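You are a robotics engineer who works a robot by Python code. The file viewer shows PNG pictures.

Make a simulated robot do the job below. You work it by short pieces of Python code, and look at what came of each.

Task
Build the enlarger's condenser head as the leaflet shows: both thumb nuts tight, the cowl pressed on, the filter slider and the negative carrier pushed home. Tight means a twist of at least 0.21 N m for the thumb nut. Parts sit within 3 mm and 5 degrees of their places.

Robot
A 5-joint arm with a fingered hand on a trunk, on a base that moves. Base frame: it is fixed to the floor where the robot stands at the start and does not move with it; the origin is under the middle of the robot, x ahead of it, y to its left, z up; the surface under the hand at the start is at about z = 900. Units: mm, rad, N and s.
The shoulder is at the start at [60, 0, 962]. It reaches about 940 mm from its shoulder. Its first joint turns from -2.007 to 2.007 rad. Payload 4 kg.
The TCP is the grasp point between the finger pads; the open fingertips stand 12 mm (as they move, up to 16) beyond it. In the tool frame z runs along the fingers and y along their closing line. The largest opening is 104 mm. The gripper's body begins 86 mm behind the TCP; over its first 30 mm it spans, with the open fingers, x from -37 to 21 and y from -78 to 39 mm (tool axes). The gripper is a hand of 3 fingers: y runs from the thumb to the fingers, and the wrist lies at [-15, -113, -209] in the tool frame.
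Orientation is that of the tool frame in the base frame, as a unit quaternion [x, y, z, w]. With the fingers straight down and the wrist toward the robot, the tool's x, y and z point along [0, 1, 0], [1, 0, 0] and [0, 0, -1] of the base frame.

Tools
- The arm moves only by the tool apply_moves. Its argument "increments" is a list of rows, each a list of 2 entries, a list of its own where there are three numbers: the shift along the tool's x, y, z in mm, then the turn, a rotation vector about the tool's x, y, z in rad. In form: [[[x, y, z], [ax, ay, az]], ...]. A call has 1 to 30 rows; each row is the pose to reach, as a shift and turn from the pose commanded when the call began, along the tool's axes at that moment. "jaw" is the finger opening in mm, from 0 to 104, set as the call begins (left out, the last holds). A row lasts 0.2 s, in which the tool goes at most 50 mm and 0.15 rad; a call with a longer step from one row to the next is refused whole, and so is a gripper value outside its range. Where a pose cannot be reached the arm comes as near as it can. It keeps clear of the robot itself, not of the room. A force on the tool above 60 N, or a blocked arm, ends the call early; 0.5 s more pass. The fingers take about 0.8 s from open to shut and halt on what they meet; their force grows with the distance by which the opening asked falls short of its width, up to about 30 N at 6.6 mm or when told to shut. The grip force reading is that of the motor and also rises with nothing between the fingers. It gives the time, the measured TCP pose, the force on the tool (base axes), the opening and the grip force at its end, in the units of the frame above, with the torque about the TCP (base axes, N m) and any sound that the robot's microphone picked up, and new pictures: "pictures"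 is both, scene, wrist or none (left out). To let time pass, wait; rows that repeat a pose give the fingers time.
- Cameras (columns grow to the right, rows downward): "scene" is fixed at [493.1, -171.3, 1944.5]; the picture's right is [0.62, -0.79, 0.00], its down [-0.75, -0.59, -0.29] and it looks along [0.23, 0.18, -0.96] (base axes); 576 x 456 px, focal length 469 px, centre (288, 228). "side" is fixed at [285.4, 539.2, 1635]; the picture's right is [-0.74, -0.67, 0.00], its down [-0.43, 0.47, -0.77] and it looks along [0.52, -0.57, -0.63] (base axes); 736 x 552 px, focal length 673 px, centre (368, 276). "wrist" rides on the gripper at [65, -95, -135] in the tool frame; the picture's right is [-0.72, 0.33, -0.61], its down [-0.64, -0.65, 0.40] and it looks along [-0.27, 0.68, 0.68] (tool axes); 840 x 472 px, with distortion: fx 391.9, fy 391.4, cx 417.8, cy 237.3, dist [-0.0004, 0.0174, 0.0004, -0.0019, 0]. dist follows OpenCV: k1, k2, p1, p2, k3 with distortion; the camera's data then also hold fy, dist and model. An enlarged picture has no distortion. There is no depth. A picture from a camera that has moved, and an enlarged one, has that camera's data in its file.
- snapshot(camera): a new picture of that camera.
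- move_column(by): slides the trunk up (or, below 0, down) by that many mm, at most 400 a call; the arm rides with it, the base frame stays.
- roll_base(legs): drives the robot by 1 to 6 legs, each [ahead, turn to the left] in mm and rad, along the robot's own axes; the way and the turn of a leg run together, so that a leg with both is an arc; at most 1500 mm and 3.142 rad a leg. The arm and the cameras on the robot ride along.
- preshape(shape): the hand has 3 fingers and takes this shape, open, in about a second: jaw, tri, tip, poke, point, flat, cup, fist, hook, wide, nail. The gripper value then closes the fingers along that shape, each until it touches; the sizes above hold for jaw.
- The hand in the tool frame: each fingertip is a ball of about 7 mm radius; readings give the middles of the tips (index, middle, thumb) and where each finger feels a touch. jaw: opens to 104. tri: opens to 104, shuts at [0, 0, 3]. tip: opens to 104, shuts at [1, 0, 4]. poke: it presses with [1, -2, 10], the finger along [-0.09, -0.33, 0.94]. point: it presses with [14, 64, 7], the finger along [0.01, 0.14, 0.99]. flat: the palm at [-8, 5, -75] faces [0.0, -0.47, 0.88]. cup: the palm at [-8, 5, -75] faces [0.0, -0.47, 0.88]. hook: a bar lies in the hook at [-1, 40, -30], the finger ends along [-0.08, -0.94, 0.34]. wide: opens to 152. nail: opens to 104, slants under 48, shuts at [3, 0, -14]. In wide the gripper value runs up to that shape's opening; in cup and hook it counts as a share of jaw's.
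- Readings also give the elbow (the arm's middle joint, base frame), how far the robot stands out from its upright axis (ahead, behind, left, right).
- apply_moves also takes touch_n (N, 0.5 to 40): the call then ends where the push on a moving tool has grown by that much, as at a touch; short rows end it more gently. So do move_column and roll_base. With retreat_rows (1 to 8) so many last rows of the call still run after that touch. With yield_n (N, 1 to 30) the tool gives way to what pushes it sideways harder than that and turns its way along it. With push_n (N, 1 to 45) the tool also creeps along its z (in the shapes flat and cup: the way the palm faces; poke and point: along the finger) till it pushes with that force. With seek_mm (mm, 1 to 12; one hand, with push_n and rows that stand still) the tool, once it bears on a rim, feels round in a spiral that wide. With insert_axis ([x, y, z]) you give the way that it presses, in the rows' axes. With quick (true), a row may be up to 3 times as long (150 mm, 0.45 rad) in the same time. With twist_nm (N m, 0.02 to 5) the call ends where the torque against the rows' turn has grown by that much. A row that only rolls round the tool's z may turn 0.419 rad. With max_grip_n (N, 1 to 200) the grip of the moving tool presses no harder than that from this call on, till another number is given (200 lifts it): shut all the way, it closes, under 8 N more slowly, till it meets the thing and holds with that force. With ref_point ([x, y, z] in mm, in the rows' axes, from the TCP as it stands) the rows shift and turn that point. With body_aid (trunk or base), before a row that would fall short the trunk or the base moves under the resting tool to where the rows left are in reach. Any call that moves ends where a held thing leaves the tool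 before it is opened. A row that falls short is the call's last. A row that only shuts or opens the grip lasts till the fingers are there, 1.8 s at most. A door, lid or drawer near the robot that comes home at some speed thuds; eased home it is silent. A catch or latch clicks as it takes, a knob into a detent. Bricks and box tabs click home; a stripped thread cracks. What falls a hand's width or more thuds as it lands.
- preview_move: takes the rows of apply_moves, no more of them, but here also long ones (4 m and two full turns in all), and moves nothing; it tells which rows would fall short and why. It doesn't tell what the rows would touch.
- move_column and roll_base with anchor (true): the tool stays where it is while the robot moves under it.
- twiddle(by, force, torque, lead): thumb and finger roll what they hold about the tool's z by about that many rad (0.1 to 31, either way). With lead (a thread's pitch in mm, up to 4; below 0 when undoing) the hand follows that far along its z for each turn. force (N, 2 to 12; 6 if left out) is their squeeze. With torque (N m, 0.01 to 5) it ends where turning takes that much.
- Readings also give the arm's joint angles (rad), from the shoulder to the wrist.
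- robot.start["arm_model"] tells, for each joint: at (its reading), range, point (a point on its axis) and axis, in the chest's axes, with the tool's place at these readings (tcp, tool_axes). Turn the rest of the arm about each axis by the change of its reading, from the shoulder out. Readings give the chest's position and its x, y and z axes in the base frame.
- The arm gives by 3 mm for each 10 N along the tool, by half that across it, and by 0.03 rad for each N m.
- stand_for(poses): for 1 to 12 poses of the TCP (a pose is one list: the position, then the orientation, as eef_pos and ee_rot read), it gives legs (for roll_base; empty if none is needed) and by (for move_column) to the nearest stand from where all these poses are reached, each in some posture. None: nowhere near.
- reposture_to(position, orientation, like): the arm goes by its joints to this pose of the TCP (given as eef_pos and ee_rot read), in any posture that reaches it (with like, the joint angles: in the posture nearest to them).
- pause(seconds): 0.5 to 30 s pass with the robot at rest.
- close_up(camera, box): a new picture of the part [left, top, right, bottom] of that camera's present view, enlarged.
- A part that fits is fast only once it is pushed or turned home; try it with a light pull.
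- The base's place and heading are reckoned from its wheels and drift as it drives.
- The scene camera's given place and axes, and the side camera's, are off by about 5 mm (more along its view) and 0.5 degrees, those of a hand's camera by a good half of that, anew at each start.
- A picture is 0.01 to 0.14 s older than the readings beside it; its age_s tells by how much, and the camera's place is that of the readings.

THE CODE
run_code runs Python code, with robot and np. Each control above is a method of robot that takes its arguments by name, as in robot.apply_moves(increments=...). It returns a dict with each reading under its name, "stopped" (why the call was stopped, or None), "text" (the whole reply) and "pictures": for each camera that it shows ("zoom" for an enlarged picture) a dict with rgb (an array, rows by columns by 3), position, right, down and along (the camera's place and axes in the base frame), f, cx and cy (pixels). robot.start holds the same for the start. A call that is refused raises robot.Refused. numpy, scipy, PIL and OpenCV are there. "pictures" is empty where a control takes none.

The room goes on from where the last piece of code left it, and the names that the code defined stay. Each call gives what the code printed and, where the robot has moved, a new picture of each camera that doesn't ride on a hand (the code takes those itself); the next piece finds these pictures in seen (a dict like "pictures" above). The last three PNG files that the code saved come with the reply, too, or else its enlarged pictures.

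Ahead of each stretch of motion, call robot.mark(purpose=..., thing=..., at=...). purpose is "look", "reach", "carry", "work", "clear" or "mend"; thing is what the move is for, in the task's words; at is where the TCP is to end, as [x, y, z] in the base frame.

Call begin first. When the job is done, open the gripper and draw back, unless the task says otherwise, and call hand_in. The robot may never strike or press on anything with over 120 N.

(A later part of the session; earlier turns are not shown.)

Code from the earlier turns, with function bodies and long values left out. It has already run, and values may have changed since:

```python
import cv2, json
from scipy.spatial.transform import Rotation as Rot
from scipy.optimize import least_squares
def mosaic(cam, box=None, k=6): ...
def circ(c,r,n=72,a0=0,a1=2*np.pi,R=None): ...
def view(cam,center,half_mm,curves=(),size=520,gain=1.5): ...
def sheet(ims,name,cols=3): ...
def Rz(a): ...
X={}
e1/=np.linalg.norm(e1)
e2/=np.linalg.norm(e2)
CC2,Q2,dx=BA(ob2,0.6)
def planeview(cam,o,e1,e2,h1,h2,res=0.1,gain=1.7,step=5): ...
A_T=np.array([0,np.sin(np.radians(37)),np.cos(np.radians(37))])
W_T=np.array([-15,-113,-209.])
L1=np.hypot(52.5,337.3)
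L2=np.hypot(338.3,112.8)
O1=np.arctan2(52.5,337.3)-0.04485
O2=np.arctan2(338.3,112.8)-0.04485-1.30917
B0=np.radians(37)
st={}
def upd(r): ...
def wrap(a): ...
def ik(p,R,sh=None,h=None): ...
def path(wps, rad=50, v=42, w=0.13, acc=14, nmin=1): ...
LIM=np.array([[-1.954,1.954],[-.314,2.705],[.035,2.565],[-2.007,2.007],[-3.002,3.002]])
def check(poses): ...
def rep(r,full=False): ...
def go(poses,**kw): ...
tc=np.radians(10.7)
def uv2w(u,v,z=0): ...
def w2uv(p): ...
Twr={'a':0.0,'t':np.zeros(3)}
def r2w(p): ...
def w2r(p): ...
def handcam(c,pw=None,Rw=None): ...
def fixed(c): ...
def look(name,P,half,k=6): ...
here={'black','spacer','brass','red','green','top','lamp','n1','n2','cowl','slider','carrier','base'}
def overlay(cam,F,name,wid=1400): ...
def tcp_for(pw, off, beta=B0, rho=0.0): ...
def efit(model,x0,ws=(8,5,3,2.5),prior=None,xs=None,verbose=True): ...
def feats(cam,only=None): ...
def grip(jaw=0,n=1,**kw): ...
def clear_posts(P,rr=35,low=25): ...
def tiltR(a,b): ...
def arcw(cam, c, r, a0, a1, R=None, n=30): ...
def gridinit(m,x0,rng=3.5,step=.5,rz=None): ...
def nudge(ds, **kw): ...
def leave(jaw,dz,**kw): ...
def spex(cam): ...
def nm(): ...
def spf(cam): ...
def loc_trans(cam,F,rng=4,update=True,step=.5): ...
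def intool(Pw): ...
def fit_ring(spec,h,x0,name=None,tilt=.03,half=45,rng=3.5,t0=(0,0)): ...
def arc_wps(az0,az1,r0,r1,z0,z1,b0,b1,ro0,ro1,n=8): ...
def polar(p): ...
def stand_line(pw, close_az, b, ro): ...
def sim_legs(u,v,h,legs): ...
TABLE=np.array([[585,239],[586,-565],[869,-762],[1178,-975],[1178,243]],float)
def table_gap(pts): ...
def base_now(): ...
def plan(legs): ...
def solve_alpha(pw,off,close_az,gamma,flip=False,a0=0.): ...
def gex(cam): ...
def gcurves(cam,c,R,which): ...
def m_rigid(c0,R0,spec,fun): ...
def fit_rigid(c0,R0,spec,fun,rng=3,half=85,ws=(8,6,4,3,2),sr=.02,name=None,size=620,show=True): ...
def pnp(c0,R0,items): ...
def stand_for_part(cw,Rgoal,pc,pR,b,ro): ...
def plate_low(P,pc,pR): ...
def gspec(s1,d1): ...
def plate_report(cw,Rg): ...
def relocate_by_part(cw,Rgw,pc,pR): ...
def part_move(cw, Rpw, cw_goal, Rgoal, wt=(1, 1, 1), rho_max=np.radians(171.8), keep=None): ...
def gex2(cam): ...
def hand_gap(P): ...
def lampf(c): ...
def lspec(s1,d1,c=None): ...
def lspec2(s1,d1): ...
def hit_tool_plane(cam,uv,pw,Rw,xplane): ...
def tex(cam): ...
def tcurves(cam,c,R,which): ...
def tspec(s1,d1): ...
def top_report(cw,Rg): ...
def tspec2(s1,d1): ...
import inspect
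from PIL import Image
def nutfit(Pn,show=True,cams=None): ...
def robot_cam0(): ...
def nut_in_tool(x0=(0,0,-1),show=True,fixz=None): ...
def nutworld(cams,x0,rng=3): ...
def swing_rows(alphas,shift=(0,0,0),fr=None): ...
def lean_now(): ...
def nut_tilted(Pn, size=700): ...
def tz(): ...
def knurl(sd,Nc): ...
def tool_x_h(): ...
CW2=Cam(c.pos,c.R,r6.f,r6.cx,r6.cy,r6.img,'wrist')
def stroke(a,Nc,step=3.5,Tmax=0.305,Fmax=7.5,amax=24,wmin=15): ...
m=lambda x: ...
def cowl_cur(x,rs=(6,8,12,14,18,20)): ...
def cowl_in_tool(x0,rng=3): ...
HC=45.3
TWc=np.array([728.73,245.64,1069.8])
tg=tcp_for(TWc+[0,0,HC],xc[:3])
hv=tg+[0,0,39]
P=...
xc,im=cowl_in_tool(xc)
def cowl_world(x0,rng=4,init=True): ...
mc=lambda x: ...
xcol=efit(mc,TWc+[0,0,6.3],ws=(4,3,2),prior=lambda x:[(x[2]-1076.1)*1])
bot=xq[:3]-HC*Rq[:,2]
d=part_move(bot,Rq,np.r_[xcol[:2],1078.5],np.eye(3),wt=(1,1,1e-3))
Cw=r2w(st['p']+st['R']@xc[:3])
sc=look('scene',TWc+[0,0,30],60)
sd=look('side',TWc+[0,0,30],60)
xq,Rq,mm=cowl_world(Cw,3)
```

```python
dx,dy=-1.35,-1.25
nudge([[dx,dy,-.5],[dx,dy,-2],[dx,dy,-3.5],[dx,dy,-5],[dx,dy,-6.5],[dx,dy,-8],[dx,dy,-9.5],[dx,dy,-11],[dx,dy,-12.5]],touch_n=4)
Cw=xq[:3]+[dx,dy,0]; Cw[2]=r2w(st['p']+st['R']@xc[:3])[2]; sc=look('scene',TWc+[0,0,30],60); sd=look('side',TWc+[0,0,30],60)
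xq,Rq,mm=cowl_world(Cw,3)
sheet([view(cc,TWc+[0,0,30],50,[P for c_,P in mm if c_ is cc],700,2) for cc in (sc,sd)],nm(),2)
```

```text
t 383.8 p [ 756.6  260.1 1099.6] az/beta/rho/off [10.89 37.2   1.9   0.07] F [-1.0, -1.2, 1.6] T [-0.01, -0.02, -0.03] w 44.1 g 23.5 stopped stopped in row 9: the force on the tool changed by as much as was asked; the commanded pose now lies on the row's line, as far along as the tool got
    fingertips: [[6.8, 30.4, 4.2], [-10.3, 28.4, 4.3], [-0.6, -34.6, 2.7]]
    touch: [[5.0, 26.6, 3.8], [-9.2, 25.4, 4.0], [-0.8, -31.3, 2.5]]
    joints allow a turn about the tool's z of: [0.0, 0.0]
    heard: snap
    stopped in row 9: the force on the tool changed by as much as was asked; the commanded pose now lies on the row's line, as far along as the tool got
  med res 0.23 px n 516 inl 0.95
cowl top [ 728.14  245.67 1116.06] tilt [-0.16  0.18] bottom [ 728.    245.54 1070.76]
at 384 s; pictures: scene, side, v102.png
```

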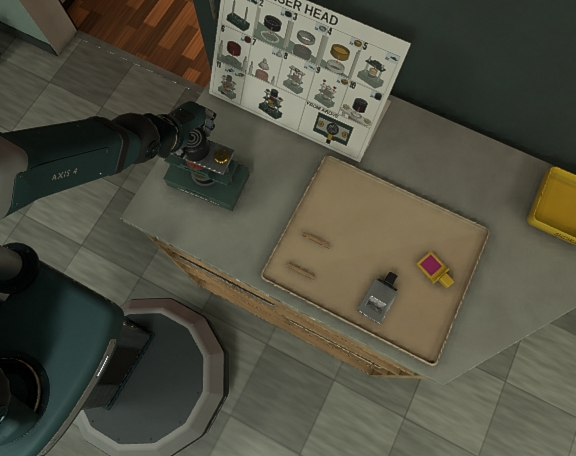

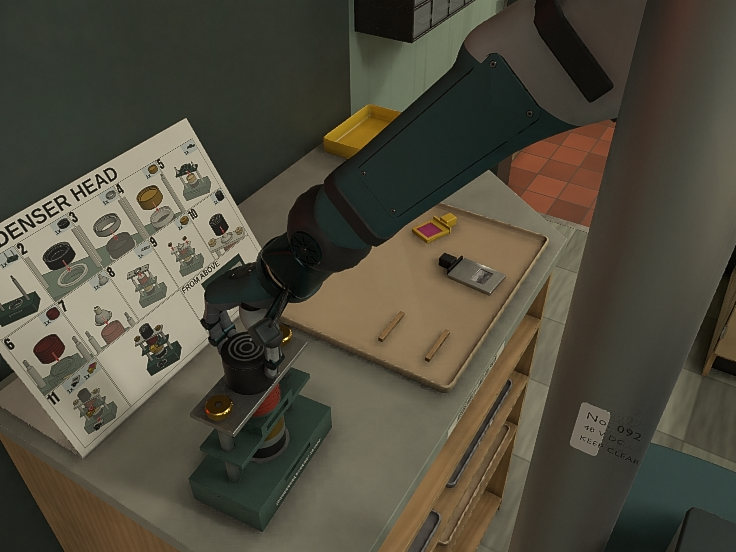

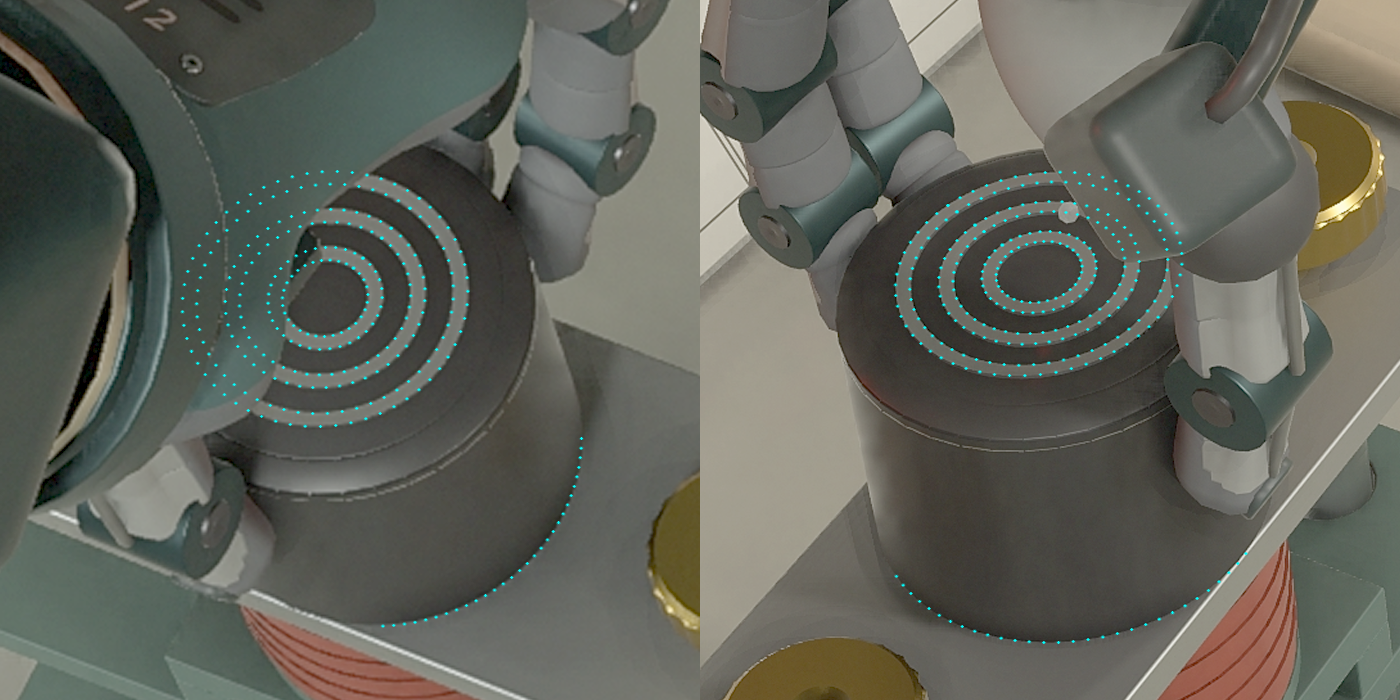

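```python
robot.mark(purpose='work',thing='cowl',at=(st['p']-[0,0,1]).round(1).tolist())
nudge([[0,0,-z] for z in (1.5,3,4.5,6,7.5,9)],touch_n=13)
sc=look('scene',TWc+[0,0,30],60); sd=look('side',TWc+[0,0,30],60)
xq,Rq,mm=cowl_world(xq[:3],2)
sheet([view(cc,TWc+[0,0,30],50,[P for c_,P in mm if c_ is cc],700,2) for cc in (sc,sd)],nm(),2)
```

```text
t 385.7 p [ 756.9  260.5 1099.3] az/beta/rho/off [10.93 37.11  1.83  0.04] F [-0.5, -1.6, 4.0] T [0.0, 0.03, 0.04] w 44.7 g 24.0 stopped stopped in row 6: the force on the tool changed by as much as was asked; the commanded pose now lies on the row's line, as far along as the tool got
    fingertips: [[6.5, 29.3, 3.5], [-10.3, 28.4, 4.3], [0.6, -36.3, 3.3]]
    touch: [[5.0, 26.6, 4.0], [-9.5, 23.7, 4.5], [-1.1, -31.7, 1.9]]
    joints allow a turn about the tool's z of: [0.0, 0.0]
    stopped in row 6: the force on the tool changed by as much as was asked; the commanded pose now lies on the row's line, as far along as the tool got
  med res 0.24 px n 515 inl 0.94
cowl top [ 728.12  245.66 1116.06] tilt [-0.15  0.14] bottom [ 728.    245.54 1070.76]
at 386 s; pictures: scene, side, v103.png
```

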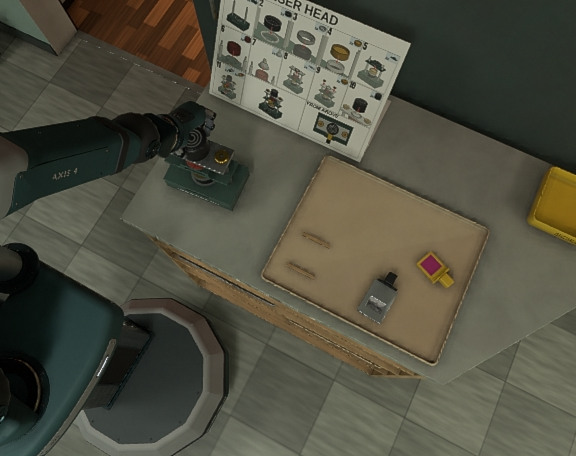

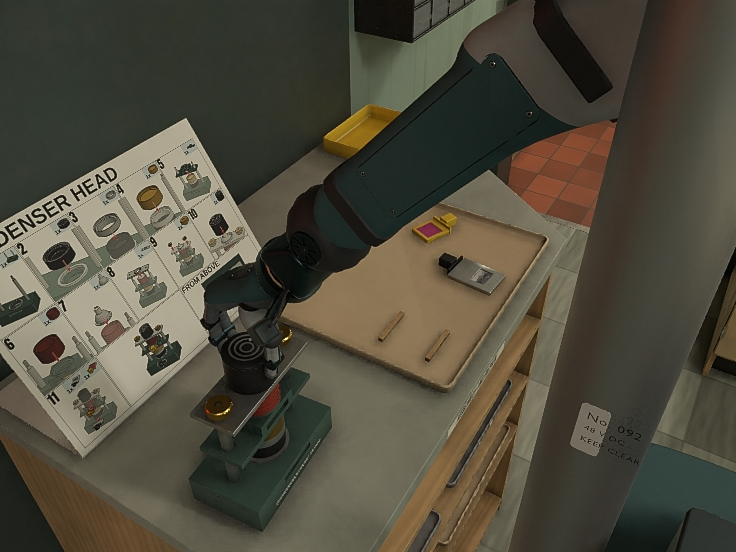

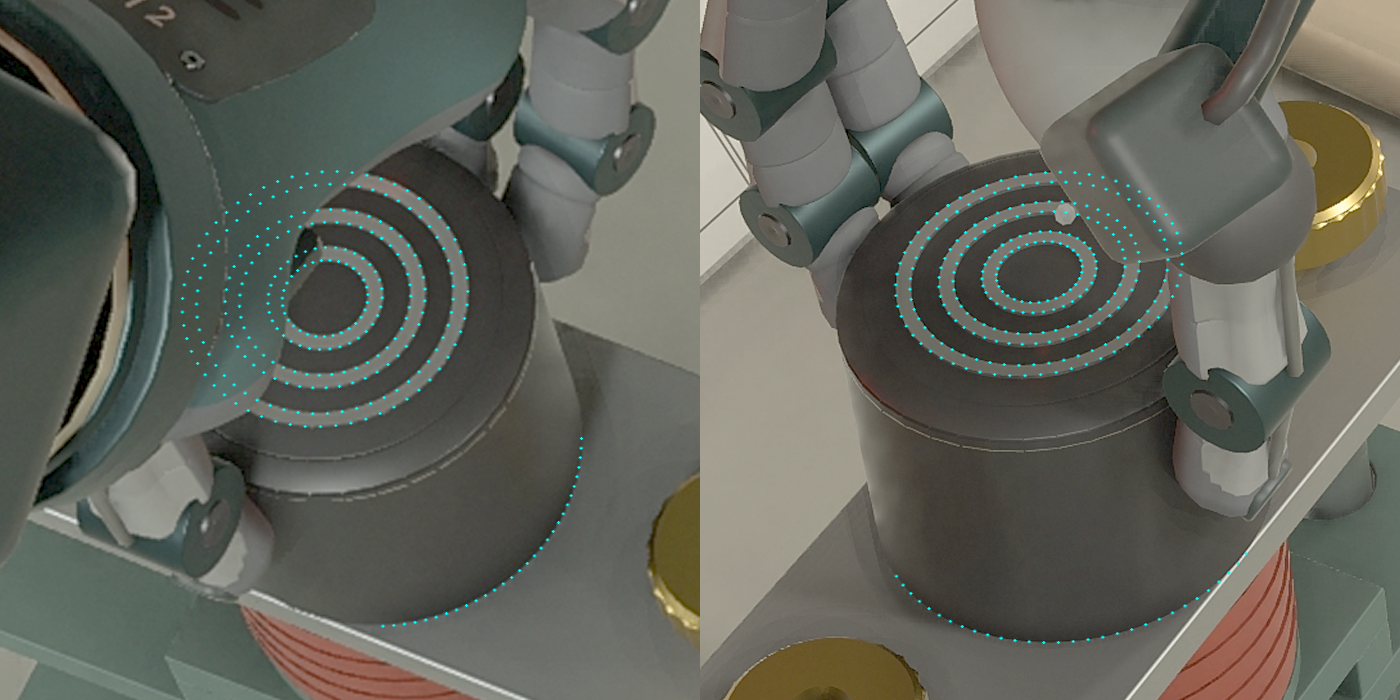

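```python
robot.mark(purpose='clear',thing='cowl',at=(st['p']+[0,0,55]).round(1).tolist())
leave(74,55)
sc=look('scene',[800,-270,915],130); sd=look('side',[800,-270,915],130); SC_T,SD_T=sc,sd
print(X['swin'],X['cwin']); print({k:np.round(v,1) for k,v in Q2.items() if k[0] in 'sc'})
def part_views(o,az,h1,h2,zs,cams,res=.16):
    e1=Rz(az)[:,0]; e2=Rz(az)[:,1]
    return [planeview(cc,np.r_[o[:2],z],e1,e2,h1,h2,res,2.0) for z in zs for cc in cams]
CAZ=np.radians(5.96); SAZ=np.radians(-102.1)
sheet([view(cc,[770,-232,918],62,[],680,2.2) for cc in (sc,sd)]+[view(CW2,[775,-240,918],50,[],680,2.2),view(CW2,[872,-300,918],55,[],680,1.6)],nm(),2)
sheet([view(cc,[872,-298,918],55,[],680,1.6) for cc in (sc,sd)],nm(),2)
```

```text
rows 4 ok jmin [-1.53  0.3   1.97  0.08  0.03] jmax [-1.53  0.4   2.01  0.22  0.03] dmax 446
t 388.4 p [ 755.8  261.2 1152.9] az/beta/rho/off [10.99 37.13  2.04  0.08] F [0.7, -0.1, 0.1] T [0.01, 0.0, -0.02] w 73.8 g 0.1 stopped None
    fingertips: [[5.9, 44.1, 3.6], [-11.2, 43.8, 4.0], [-0.5, -44.5, 3.2]]
    joints allow a turn about the tool's z of: [0.0, 0.0]
[ 875.87 -283.2   919.9    -1.78   35.82   35.75] [ 727.46 -236.76  918.2     0.1    24.2    35.85]
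{'sw1': array([ 889.4, -304.4,  919.9]), 'sw2': array([ 855.3, -297.1,  919.3]), 'sw3': array([ 896.9, -270.1,  919.4]), 'sw4': array([ 862.7, -262.6,  919.2]), 'sh1': array([ 877.6, -318.2,  928.7]), 'sh2': array([ 872.8, -342.1,  928.6]), 'sh3': array([ 859.9, -314.3,  929.2]), 'cw1': array([ 737.7, -217.5,  918.7]), 'cw2': array([ 741.4, -253.9,  918. ]), 'cw3': array([ 717.1, -256.2,  918.2]), 'cw4': array([ 713.3, -219.7,  918.7]), 'cp1': array([ 774.7, -203.8,  916.2]), 'cp2': array([ 780.1, -260.1,  918. ]), 'cp3': array([ 700.5, -267.7,  918.2]), 'cp4': array([ 694.7, -211.5,  918.3]), 'ch1': array([ 805.5, -219.7,  927.7]), 'ch2': array([ 807.1, -237.7,  927.8]), 'ch3': array([ 782.7, -239.6,  928.9]), 'ch4': array([ 781.1, -221.9,  928.5]), 'cowl': array([ 706.5, -134.9,  956.2])}
at 388 s; pictures: scene, side, v104.png, v105.png
```

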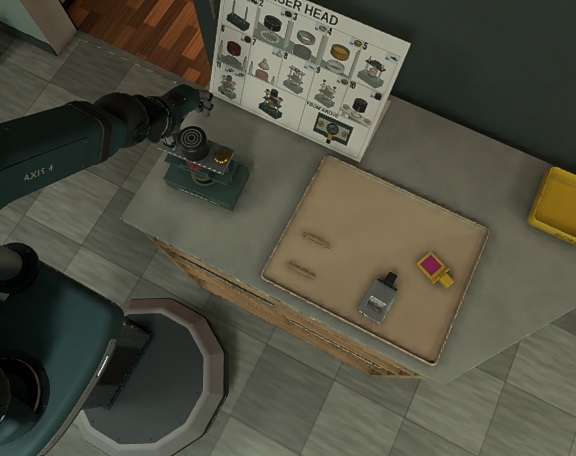

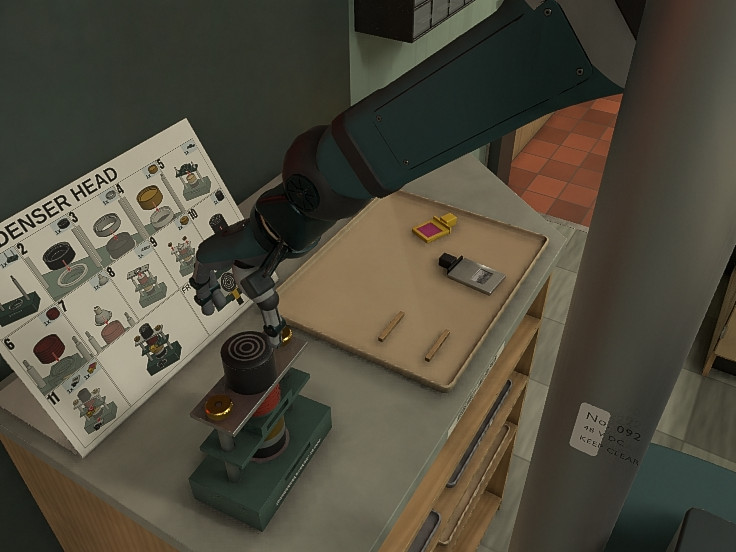

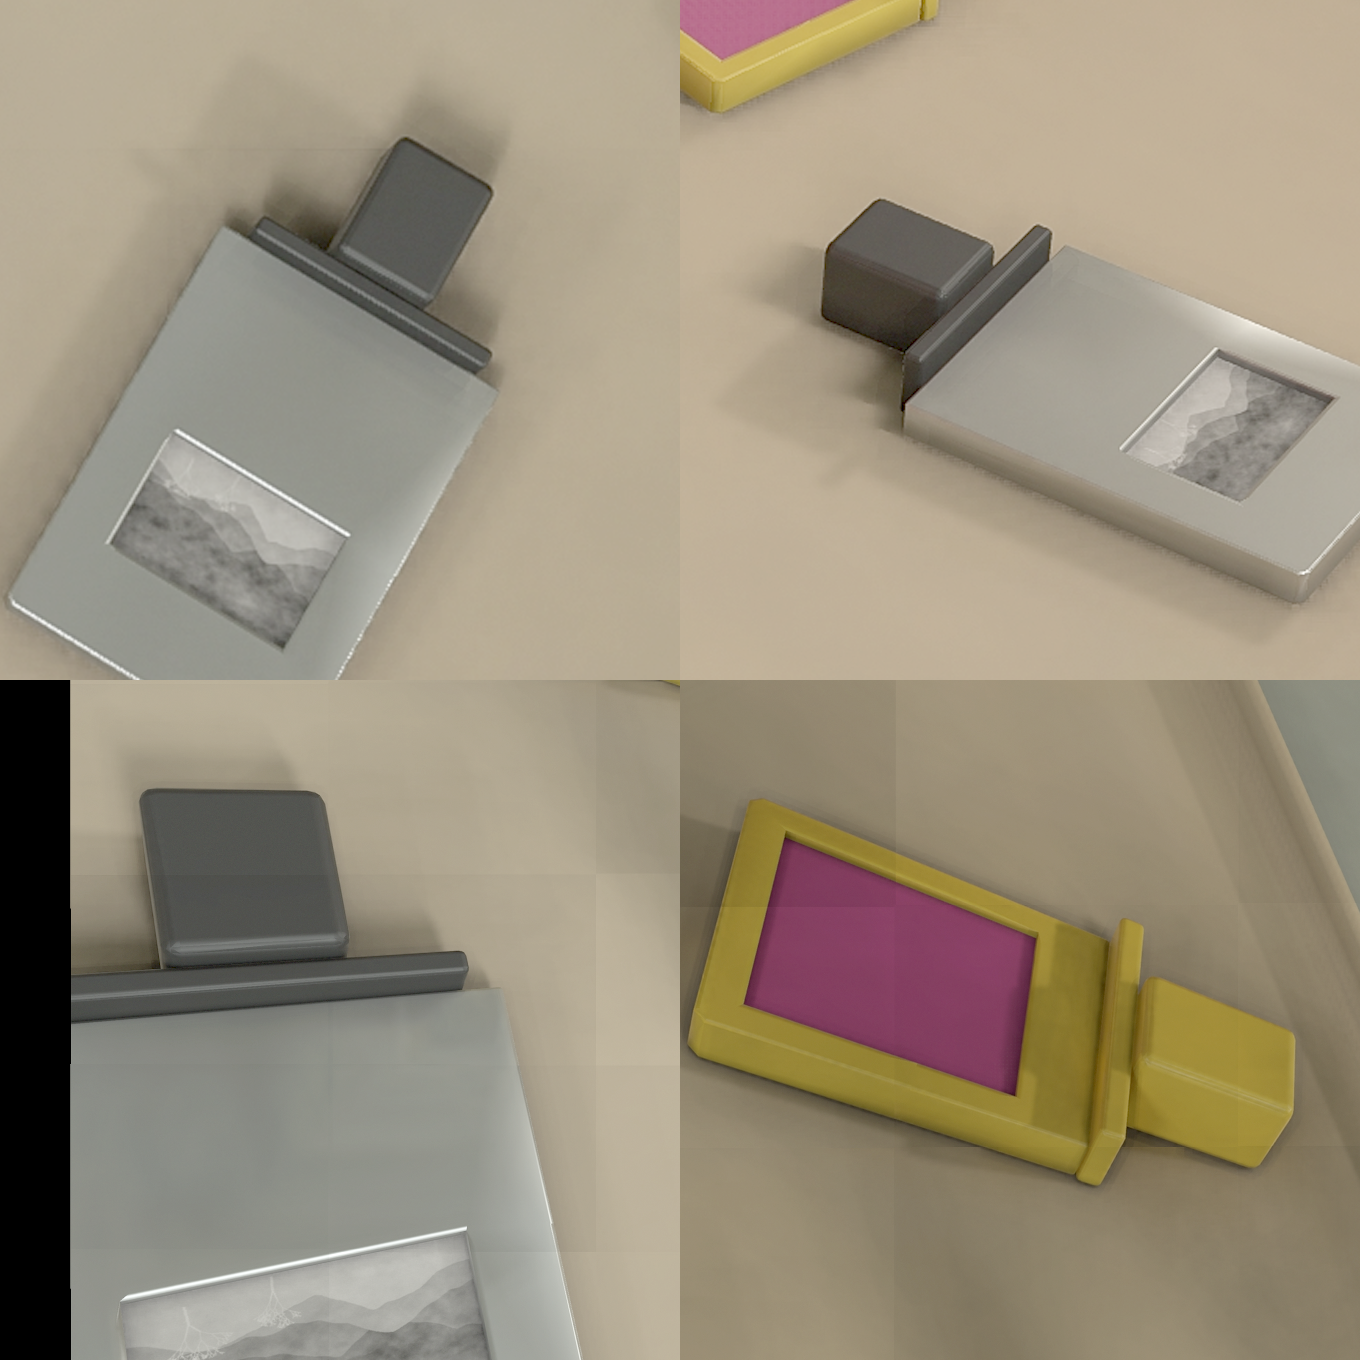

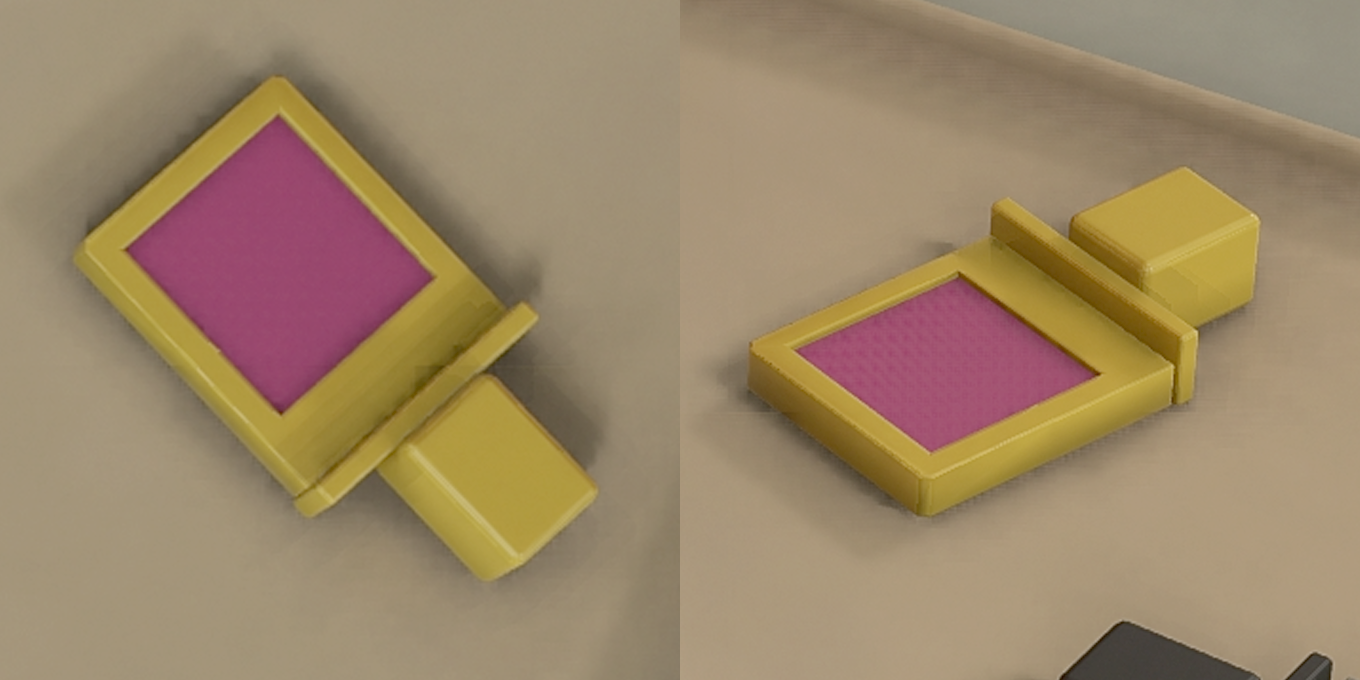

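```python
def box_edges(b,n=12):
    x0,x1,w,z0,z1=b; E=[]
    for z in (z0,z1):
        c=[[x0,-w,z],[x1,-w,z],[x1,w,z],[x0,w,z]]
        E+=[(c[i],c[(i+1)%4]) for i in range(4)]
    E+=[([x,y,z0],[x,y,z1]) for x in (x0,x1) for y in (-w,w)]
    return [np.linspace(a,b_,max(4,int(np.linalg.norm(np.subtract(a,b_))/2.2))) for a,b_ in E]
FL=910.8
CO_=np.r_[X['cwin'][:2],FL]; CR_=Rz(X['cwin'][3]); SO_=np.r_[X['swin'][:2],FL]; SR_=Rz(X['swin'][3])
for k,v in Q2.items():
    if k[0]=='c' and k!='cowl': print(k,(CR_.T@(v-CO_)).round(1))
    if k[0]=='s': print(k,(SR_.T@(v-SO_)).round(1))
CB=[(-30,50,29,0,7),(50,53,25,0,15),(53,79,10,0,18)]
SB=[(-23,29,23,0,8.5),(29,32,25,0,15),(32,58,10,0,18)]
def wire(B,o,R): return [P@R.T+o for b in B for P in box_edges(b)]
sheet([view(cc,CO_+CR_@[50,0,8],42,wire(CB,CO_,CR_),680,2.2) for cc in (sc,sd,CW2)]+[view(sd,CO_+CR_@[-5,0,8],42,wire(CB,CO_,CR_),680,2.2)],nm(),2)
sheet([view(cc,SO_+SR_@[17,0,8],48,wire(SB,SO_,SR_),680,1.3) for cc in (sc,sd,CW2)],nm(),2)
```

```text
sw1 [17.9 17.6  9.1]
sw2 [ 17.9 -17.2   8.5]
sw3 [-17.3  17.8   8.6]
sw4 [-17.4 -17.2   8.4]
sh1 [33.9  9.  17.9]
sh2 [58.2  9.3 17.8]
sh3 [33.7 -9.1 18.4]
cw1 [12.2 18.1  7.9]
cw2 [ 12.  -18.5   7.2]
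cw3 [-12.4 -18.2   7.4]
cw4 [-12.3  18.4   7.9]
cp1 [50.4 27.9  5.4]
cp2 [ 49.9 -28.7   7.2]
cp3 [-30.1 -27.9   7.4]
cp4 [-30.   28.6   7.5]
ch1 [79.4  8.8 16.9]
ch2 [79.1 -9.2 17. ]
ch3 [54.7 -8.5 18.1]
ch4 [54.9  9.2 17.7]
at 388 s; pictures: v106.png, v107.png
```

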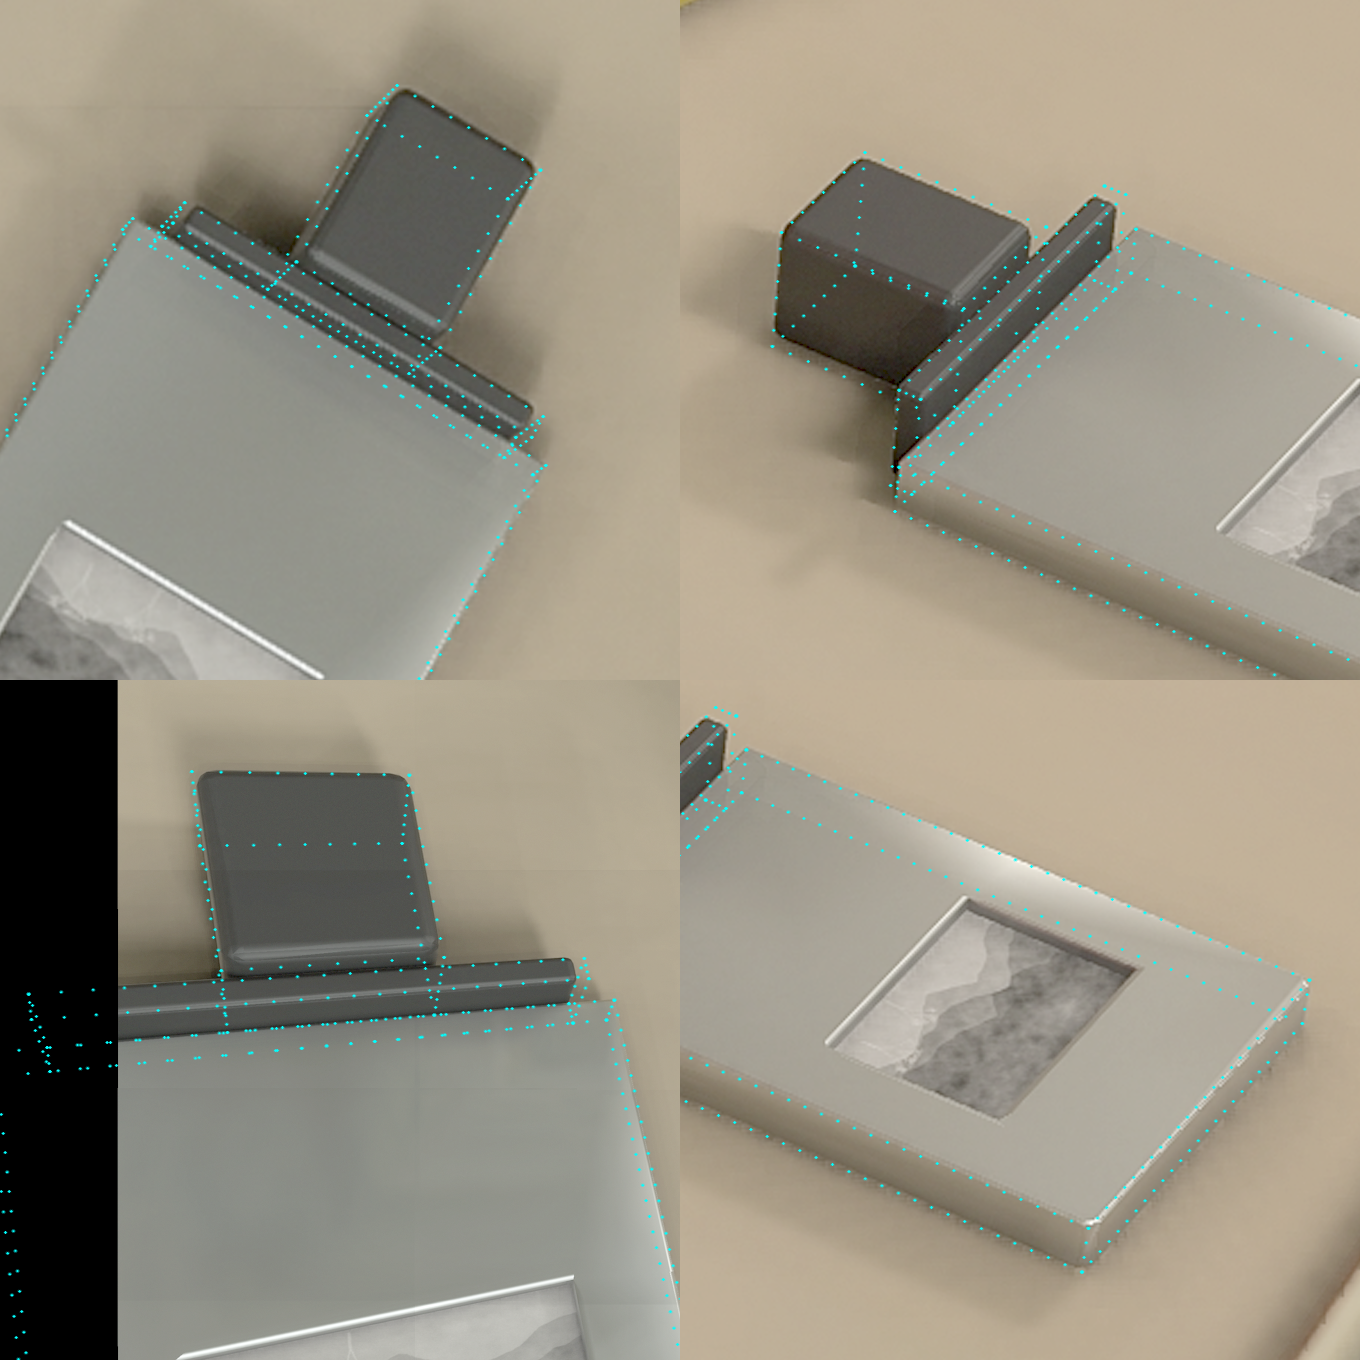

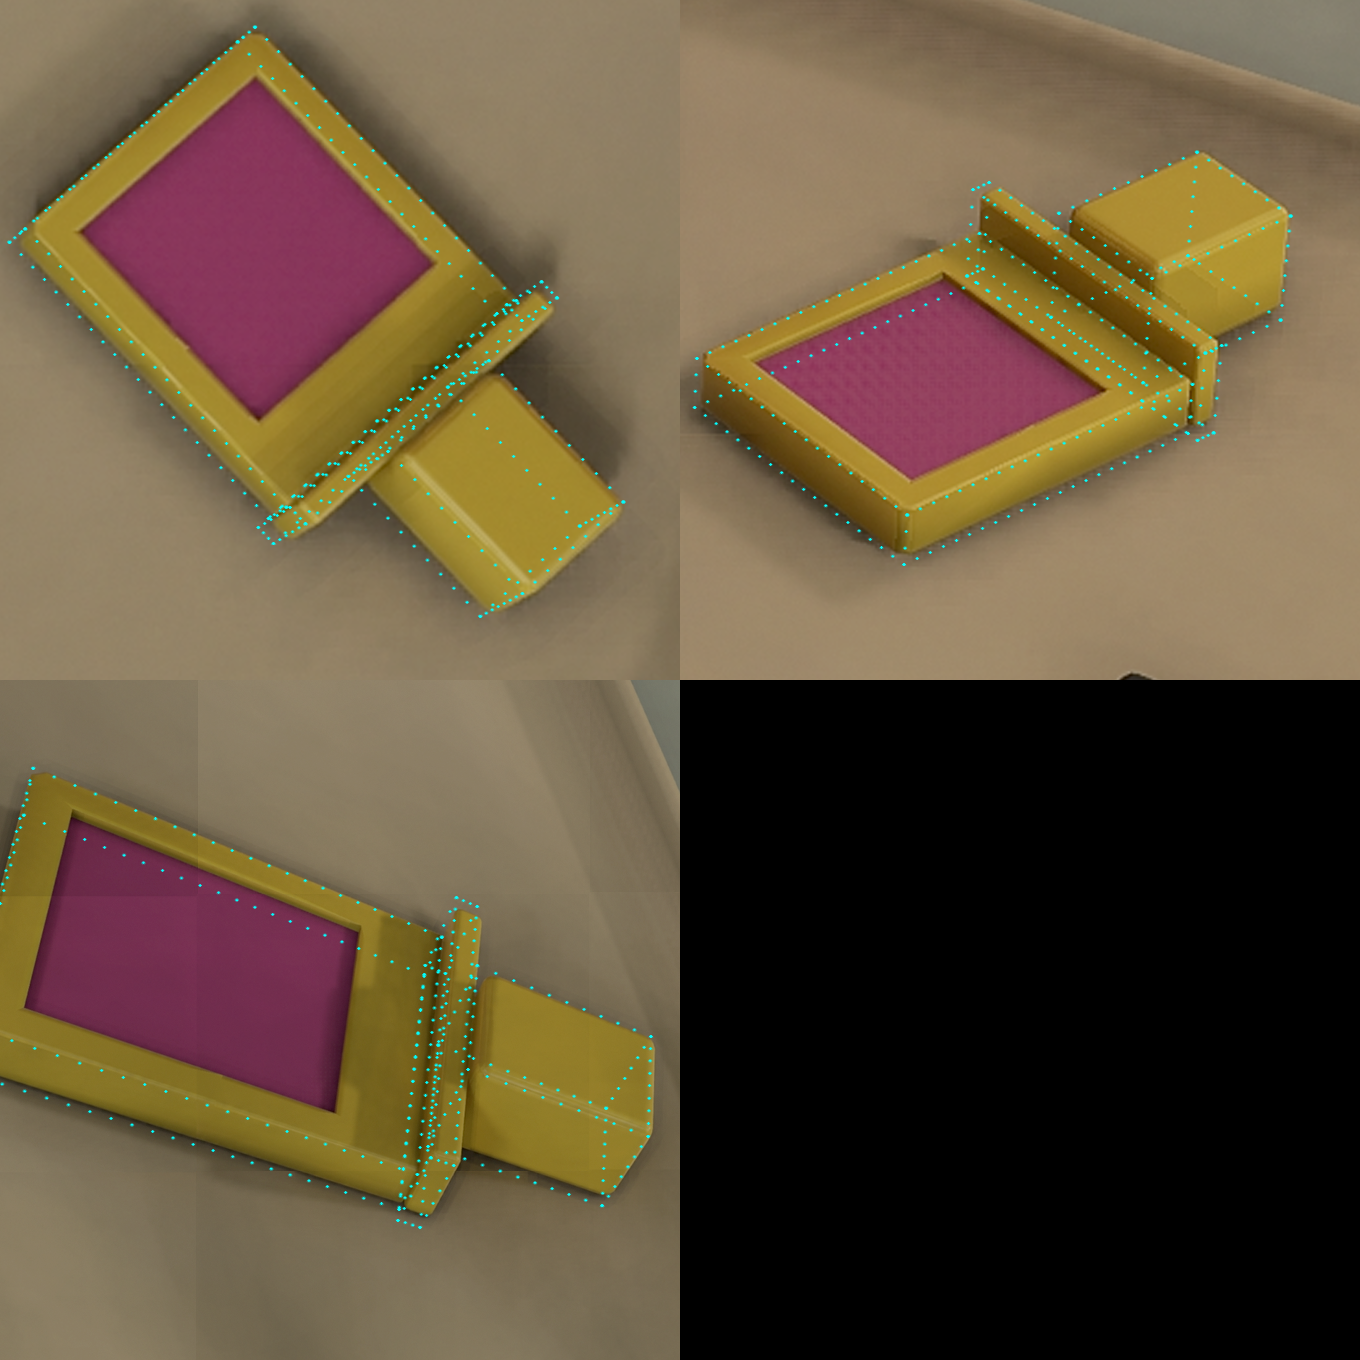

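```python
CB=[(-30,50.3,28.5,0,7),(50.3,53.3,24,0,15),(53.3,79.3,10,0,18)]
SB=[(-22.5,29.3,22.5,0,8),(29.3,32.3,24,0,15),(32.3,58.3,10,0,18)]
CO_[2]=911.0; SO_[2]=911.3
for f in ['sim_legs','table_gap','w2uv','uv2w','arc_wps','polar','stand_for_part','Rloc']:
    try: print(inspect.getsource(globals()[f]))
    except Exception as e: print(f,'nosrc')
print(L1,L2,O1,O2,LIM,A_T,W_T,base_now(),st['trunk travel left (down, up)'],st['chest position'])
for k in ['FOOT','TAB','BENCH']:
    if k in globals(): print(k,globals()[k])
sc_all=fixed(mosaic('scene',None,2)); 
o=uv2w([0,0,0]) if True else None
e1=Rz(tc)[:,0]; e2=Rz(tc)[:,1]
im=planeview(sc_all,[0,0,0],e1,e2,(-400,1400),(-1500,1300),2.0,2.0,step=100); Image.fromarray(im).save(nm())
sd_all=fixed(mosaic('side',None,2))
im=planeview(sd_all,[0,0,0],e1,e2,(-400,1400),(-2000,400),2.0,2.0,step=100); Image.fromarray(im).save(nm())
```

```text
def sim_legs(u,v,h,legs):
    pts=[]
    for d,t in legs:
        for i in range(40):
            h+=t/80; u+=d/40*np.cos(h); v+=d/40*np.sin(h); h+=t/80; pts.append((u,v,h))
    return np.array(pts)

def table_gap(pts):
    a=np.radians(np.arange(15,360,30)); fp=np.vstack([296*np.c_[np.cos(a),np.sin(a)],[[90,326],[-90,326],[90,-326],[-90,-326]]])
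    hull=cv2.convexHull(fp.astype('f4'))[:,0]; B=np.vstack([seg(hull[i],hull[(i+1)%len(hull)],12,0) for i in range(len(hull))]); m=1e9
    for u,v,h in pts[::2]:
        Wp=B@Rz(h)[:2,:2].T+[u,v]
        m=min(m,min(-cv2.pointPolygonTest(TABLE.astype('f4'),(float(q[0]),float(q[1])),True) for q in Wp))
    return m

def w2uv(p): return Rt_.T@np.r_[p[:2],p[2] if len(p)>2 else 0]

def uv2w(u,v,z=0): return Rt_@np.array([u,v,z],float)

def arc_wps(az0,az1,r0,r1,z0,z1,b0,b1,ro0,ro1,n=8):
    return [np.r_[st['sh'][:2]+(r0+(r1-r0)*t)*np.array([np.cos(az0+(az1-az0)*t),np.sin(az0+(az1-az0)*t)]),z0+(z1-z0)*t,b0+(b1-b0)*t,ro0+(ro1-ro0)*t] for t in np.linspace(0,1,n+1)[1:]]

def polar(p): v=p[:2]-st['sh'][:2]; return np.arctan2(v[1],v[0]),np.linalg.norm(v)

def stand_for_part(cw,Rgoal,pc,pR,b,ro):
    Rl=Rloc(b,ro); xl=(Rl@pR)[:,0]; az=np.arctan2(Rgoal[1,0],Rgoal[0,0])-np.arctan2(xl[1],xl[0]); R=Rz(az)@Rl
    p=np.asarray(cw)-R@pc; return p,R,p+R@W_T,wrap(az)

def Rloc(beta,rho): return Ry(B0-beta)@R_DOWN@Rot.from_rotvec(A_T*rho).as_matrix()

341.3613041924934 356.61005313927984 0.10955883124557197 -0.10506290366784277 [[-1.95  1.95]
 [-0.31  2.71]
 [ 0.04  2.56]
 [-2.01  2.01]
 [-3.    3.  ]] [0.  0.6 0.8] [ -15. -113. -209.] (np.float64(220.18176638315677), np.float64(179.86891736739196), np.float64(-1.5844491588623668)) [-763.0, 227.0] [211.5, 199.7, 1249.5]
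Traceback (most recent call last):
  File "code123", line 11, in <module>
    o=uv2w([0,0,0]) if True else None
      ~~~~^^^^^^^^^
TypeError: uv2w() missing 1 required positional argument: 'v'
at 388 s; pictures: 1070_zoom.png, 1071_zoom.png, 1072_zoom.png
```

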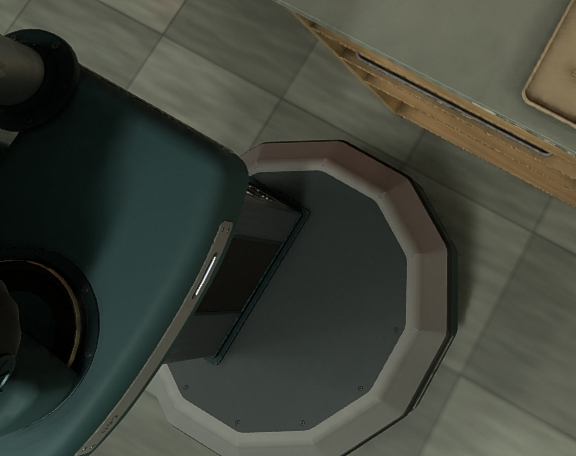

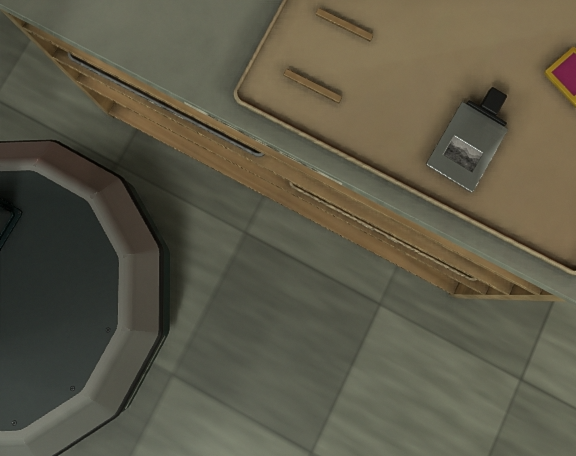

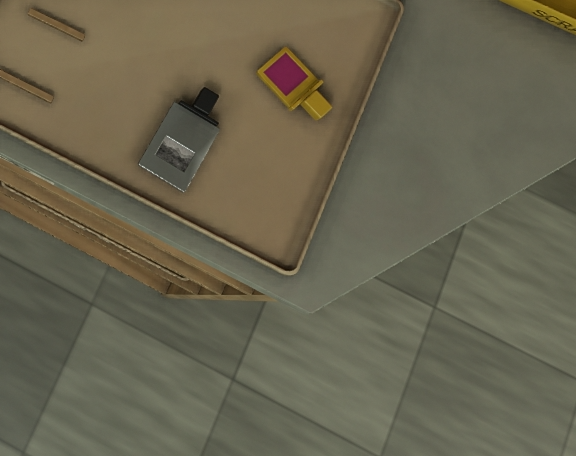

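```python
print(TABLE)
e1=Rz(tc)[:,0]; e2=Rz(tc)[:,1]
def floorview(cam,z,h1,h2,res):
    im=planeview(cam,[0,0,z],e1,e2,h1,h2,res,2.0,step=100)
    for i in range(len(TABLE)):
        a,b=TABLE[i],TABLE[(i+1)%len(TABLE)]; f=lambda q:(int((q[0]-h1[0])/res),int((h2[1]-q[1])/res)); cv2.line(im,f(a),f(b),(255,0,0),1)
    return im
sd_all=fixed(mosaic('side',None,2))
a_=floorview(sc_all,0,(-400,1400),(-1500,1400),2.6); b_=floorview(sd_all,0,(-400,1400),(-2200,700),2.6)
h=min(a_.shape[0],b_.shape[0]); Image.fromarray(np.hstack([a_[:h],b_[:h]])).save(nm())
```

```text
[[ 585.  239.]
 [ 586. -565.]
 [ 869. -762.]
 [1178. -975.]
 [1178.  243.]]
at 388 s; pictures: v108.png
```

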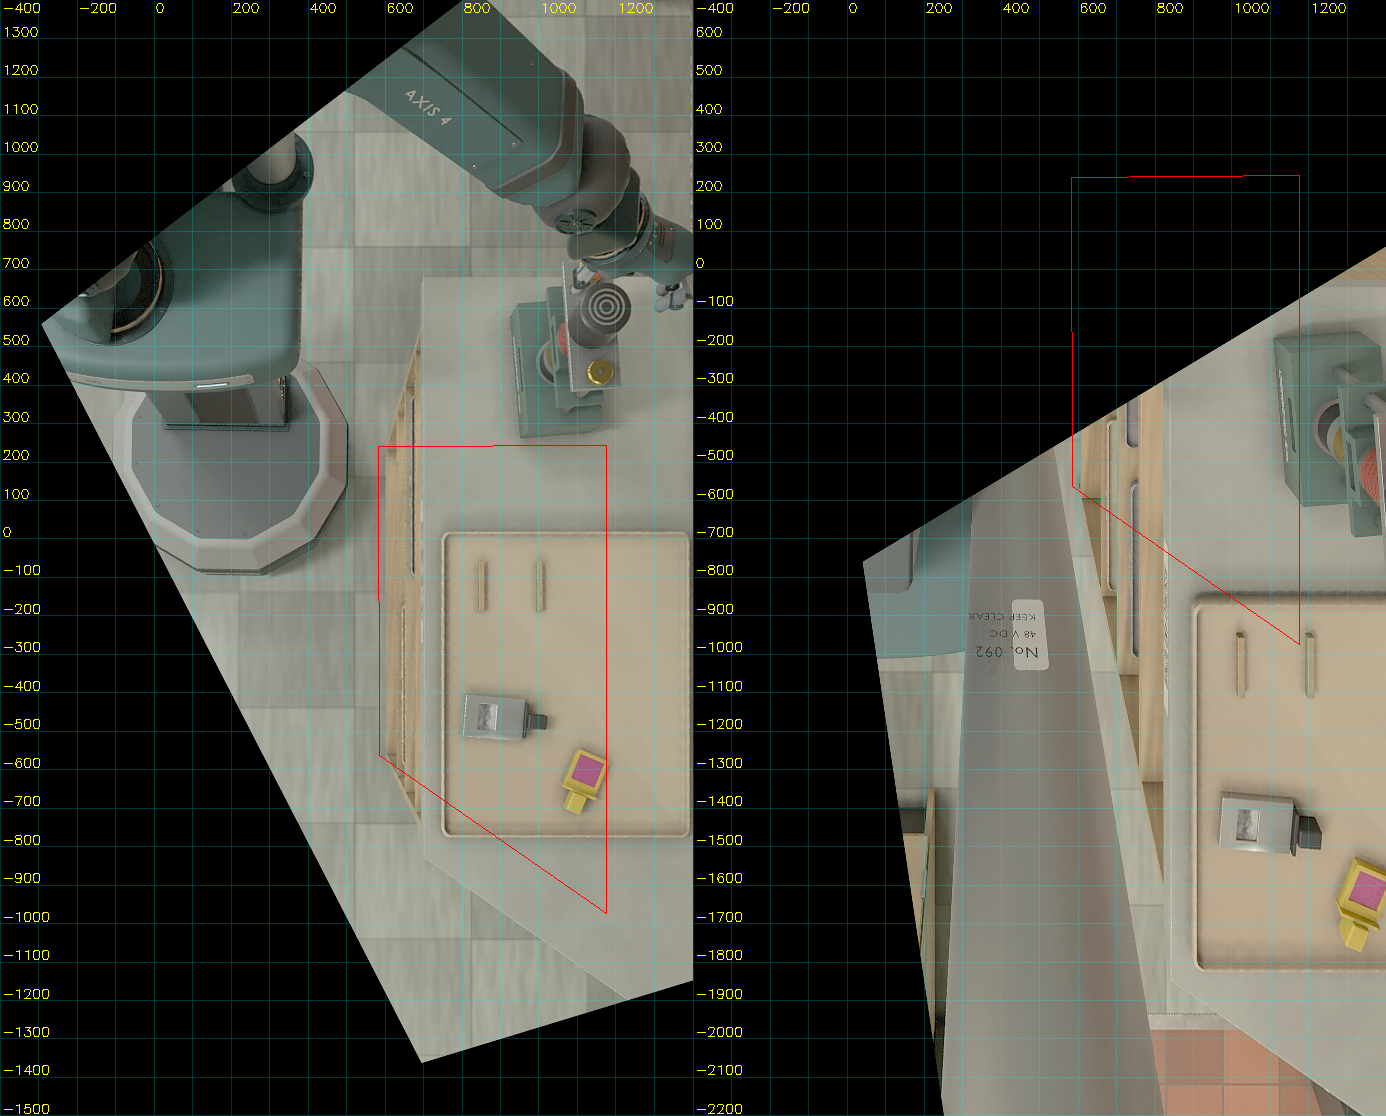

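```python
def grasp_R(a,side):
    # tool axes in the part frame; side +1: tool x to the rear (y-left), -1: tool x to the nose
    a=np.radians(a); z=np.array([-np.sin(a),0,-np.cos(a)]); x=side*np.array([np.cos(a),0,-np.sin(a)]); return np.stack([x,np.cross(z,x),z],1)
FM=np.array([-2.6,-1.0,4.0])
def grasp_pose(o,Rp,gx,a,side,gz=12.0):
    R=Rp@grasp_R(a,side); return o+Rp@[gx,0,gz]-R@FM,R
def arm_line(p,R,flip):
    w=p+R@W_T; ax=R@A_T; az=np.arctan2(ax[1],ax[0])+(np.pi if flip else 0); return w,wrap(az)
for a in (20,23,26):
    p,R=grasp_pose(CO_,CR_,68.8,a,+1); w,az=arm_line(p,R,True)
    print('a',a,'wrist uv',w2uv(w).round(0),'az table %.1f'%np.degrees(az-tc))
    for t in (630,650,670):
        for zs in (1250,1330,1400):
            sh=np.r_[w[:2]-t*np.array([np.cos(az),np.sin(az)]),zs]; cu=w2uv(sh)[:2]-60*np.array([np.cos(az-tc),np.sin(az-tc)])
            J=[ik(p+[0,0,dz],R,sh,az) for dz in (0,70)]
            if a==23: print('  t',t,'zs',zs,'centre',cu.round(0),'gap %.0f'%table_gap(np.array([[cu[0],cu[1],az-tc]])),[(j[0].round(2),int(j[1])) for j in J])
```

```text
a 20 wrist uv [ 810. -267. 1127.] az table 60.9
a 23 wrist uv [ 820. -268. 1124.] az table 57.9
  t 630 zs 1250 centre [ 453. -852.] gap 22 [(array([0.  , 1.25, 1.02, 1.62, 2.53]), 642), (array([0.  , 1.1 , 1.09, 1.7 , 2.53]), 632)]
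  t 630 zs 1330 centre [ 453. -852.] gap 22 [(array([0.  , 1.45, 0.85, 1.58, 2.53]), 662), (array([0.  , 1.27, 1.  , 1.61, 2.53]), 644)]
  t 630 zs 1400 centre [ 453. -852.] gap 22 [(array([0.  , 1.7 , 0.56, 1.63, 2.53]), 687), (array([0.  , 1.45, 0.85, 1.58, 2.53]), 662)]
  t 650 zs 1250 centre [ 442. -869.] gap 42 [(array([0.  , 1.32, 0.86, 1.7 , 2.53]), 662), (array([0.  , 1.18, 0.94, 1.77, 2.53]), 652)]
  t 650 zs 1330 centre [ 442. -869.] gap 42 [(array([0.  , 1.55, 0.64, 1.69, 2.53]), 681), (array([0.  , 1.35, 0.84, 1.7 , 2.53]), 664)]
  t 650 zs 1400 centre [ 442. -869.] gap 42 [(array([0.  , 1.86, 0.21, 1.81, 2.53]), 706), (array([0.  , 1.55, 0.64, 1.69, 2.53]), 681)]
  t 670 zs 1250 centre [ 432. -886.] gap 62 [(array([0.  , 1.43, 0.65, 1.81, 2.53]), 681), (array([0.  , 1.27, 0.76, 1.86, 2.53]), 672)]
  t 670 zs 1330 centre [ 432. -886.] gap 62 [(array([0.  , 1.76, 0.21, 1.91, 2.53]), 700), (array([0.  , 1.45, 0.62, 1.81, 2.53]), 683)]
  t 670 zs 1400 centre [ 432. -886.] gap 62 [(array([0.  , 1.85, 0.21, 1.82, 2.53]), 724), (array([0.  , 1.76, 0.21, 1.91, 2.53]), 700)]
a 26 wrist uv [ 831. -269. 1120.] az table 55.1
at 388 s; pictures: none, as the robot has not moved
```

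```python
pg,Rg=grasp_pose(CO_,CR_,68.8,23,+1)
robot.mark(purpose='reach',thing='negative carrier',at=w2r(pg).round(1).tolist())
def legs_to(goal,mk,x0):
    def res(x):
        e=sim_legs(*base_now(),mk(x))[-1]; return np.r_[e[:2]-goal[:2],wrap(e[2]-np.radians(goal[2]))*300]
    s=least_squares(res,x0); L=[[round(float(a),1),round(float(b),4)] for a,b in mk(s.x)]; print(L,'res',s.fun.round(1)); return L
L=legs_to(np.array([360,-888,-36.]),lambda x:[[x[0],0],[x[1],x[2]]],[800,330,.95]); pts=plan(L)
print('hand sweep z',r2w(st['p'])[2],'radius',np.linalg.norm(st['p'][:2]-np.array(st['chest position'])[:2]))
```

```text
[[767.9, 0.0], [348.7, 0.9561]] res [0. 0. 0.]
end [ 360. -888.] -36.0 shoulder [ 408.54 -923.27] gap 38
hand sweep z 1156.516793437212 radius 547.7633978279307
at 388 s; pictures: none, as the robot has not moved
```

```python
r=upd(robot.roll_base(legs=L)); rep(r); print('odometry',base_now())
raw=mosaic('wrist',None,3); c=handcam(raw)
F=feats(c,{'slider','carrier'}); overlay(c,F+wire(CB,CO_,CR_)+wire(SB,SO_,SR_),nm())
print(w2uv(r2w(st['p'])))
```

```text
t 395.0 p [ 874.1 -329.  1153.8] az/beta/rho/off [66.04 37.12  1.91 -0.09] F [0.3, 0.9, 0.0] T [-0.02, -0.02, 0.0] w 73.8 g 0.0 stopped None
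    fingertips: [[5.9, 44.1, 3.6], [-11.2, 43.8, 4.0], [-0.5, -44.5, 3.2]]
odometry (np.float64(363.4072645500677), np.float64(-897.1206910666169), np.float64(-0.623793920522224))
[ 734.61 -493.87 1157.42]
at 395 s; pictures: scene, side, v109.png
```

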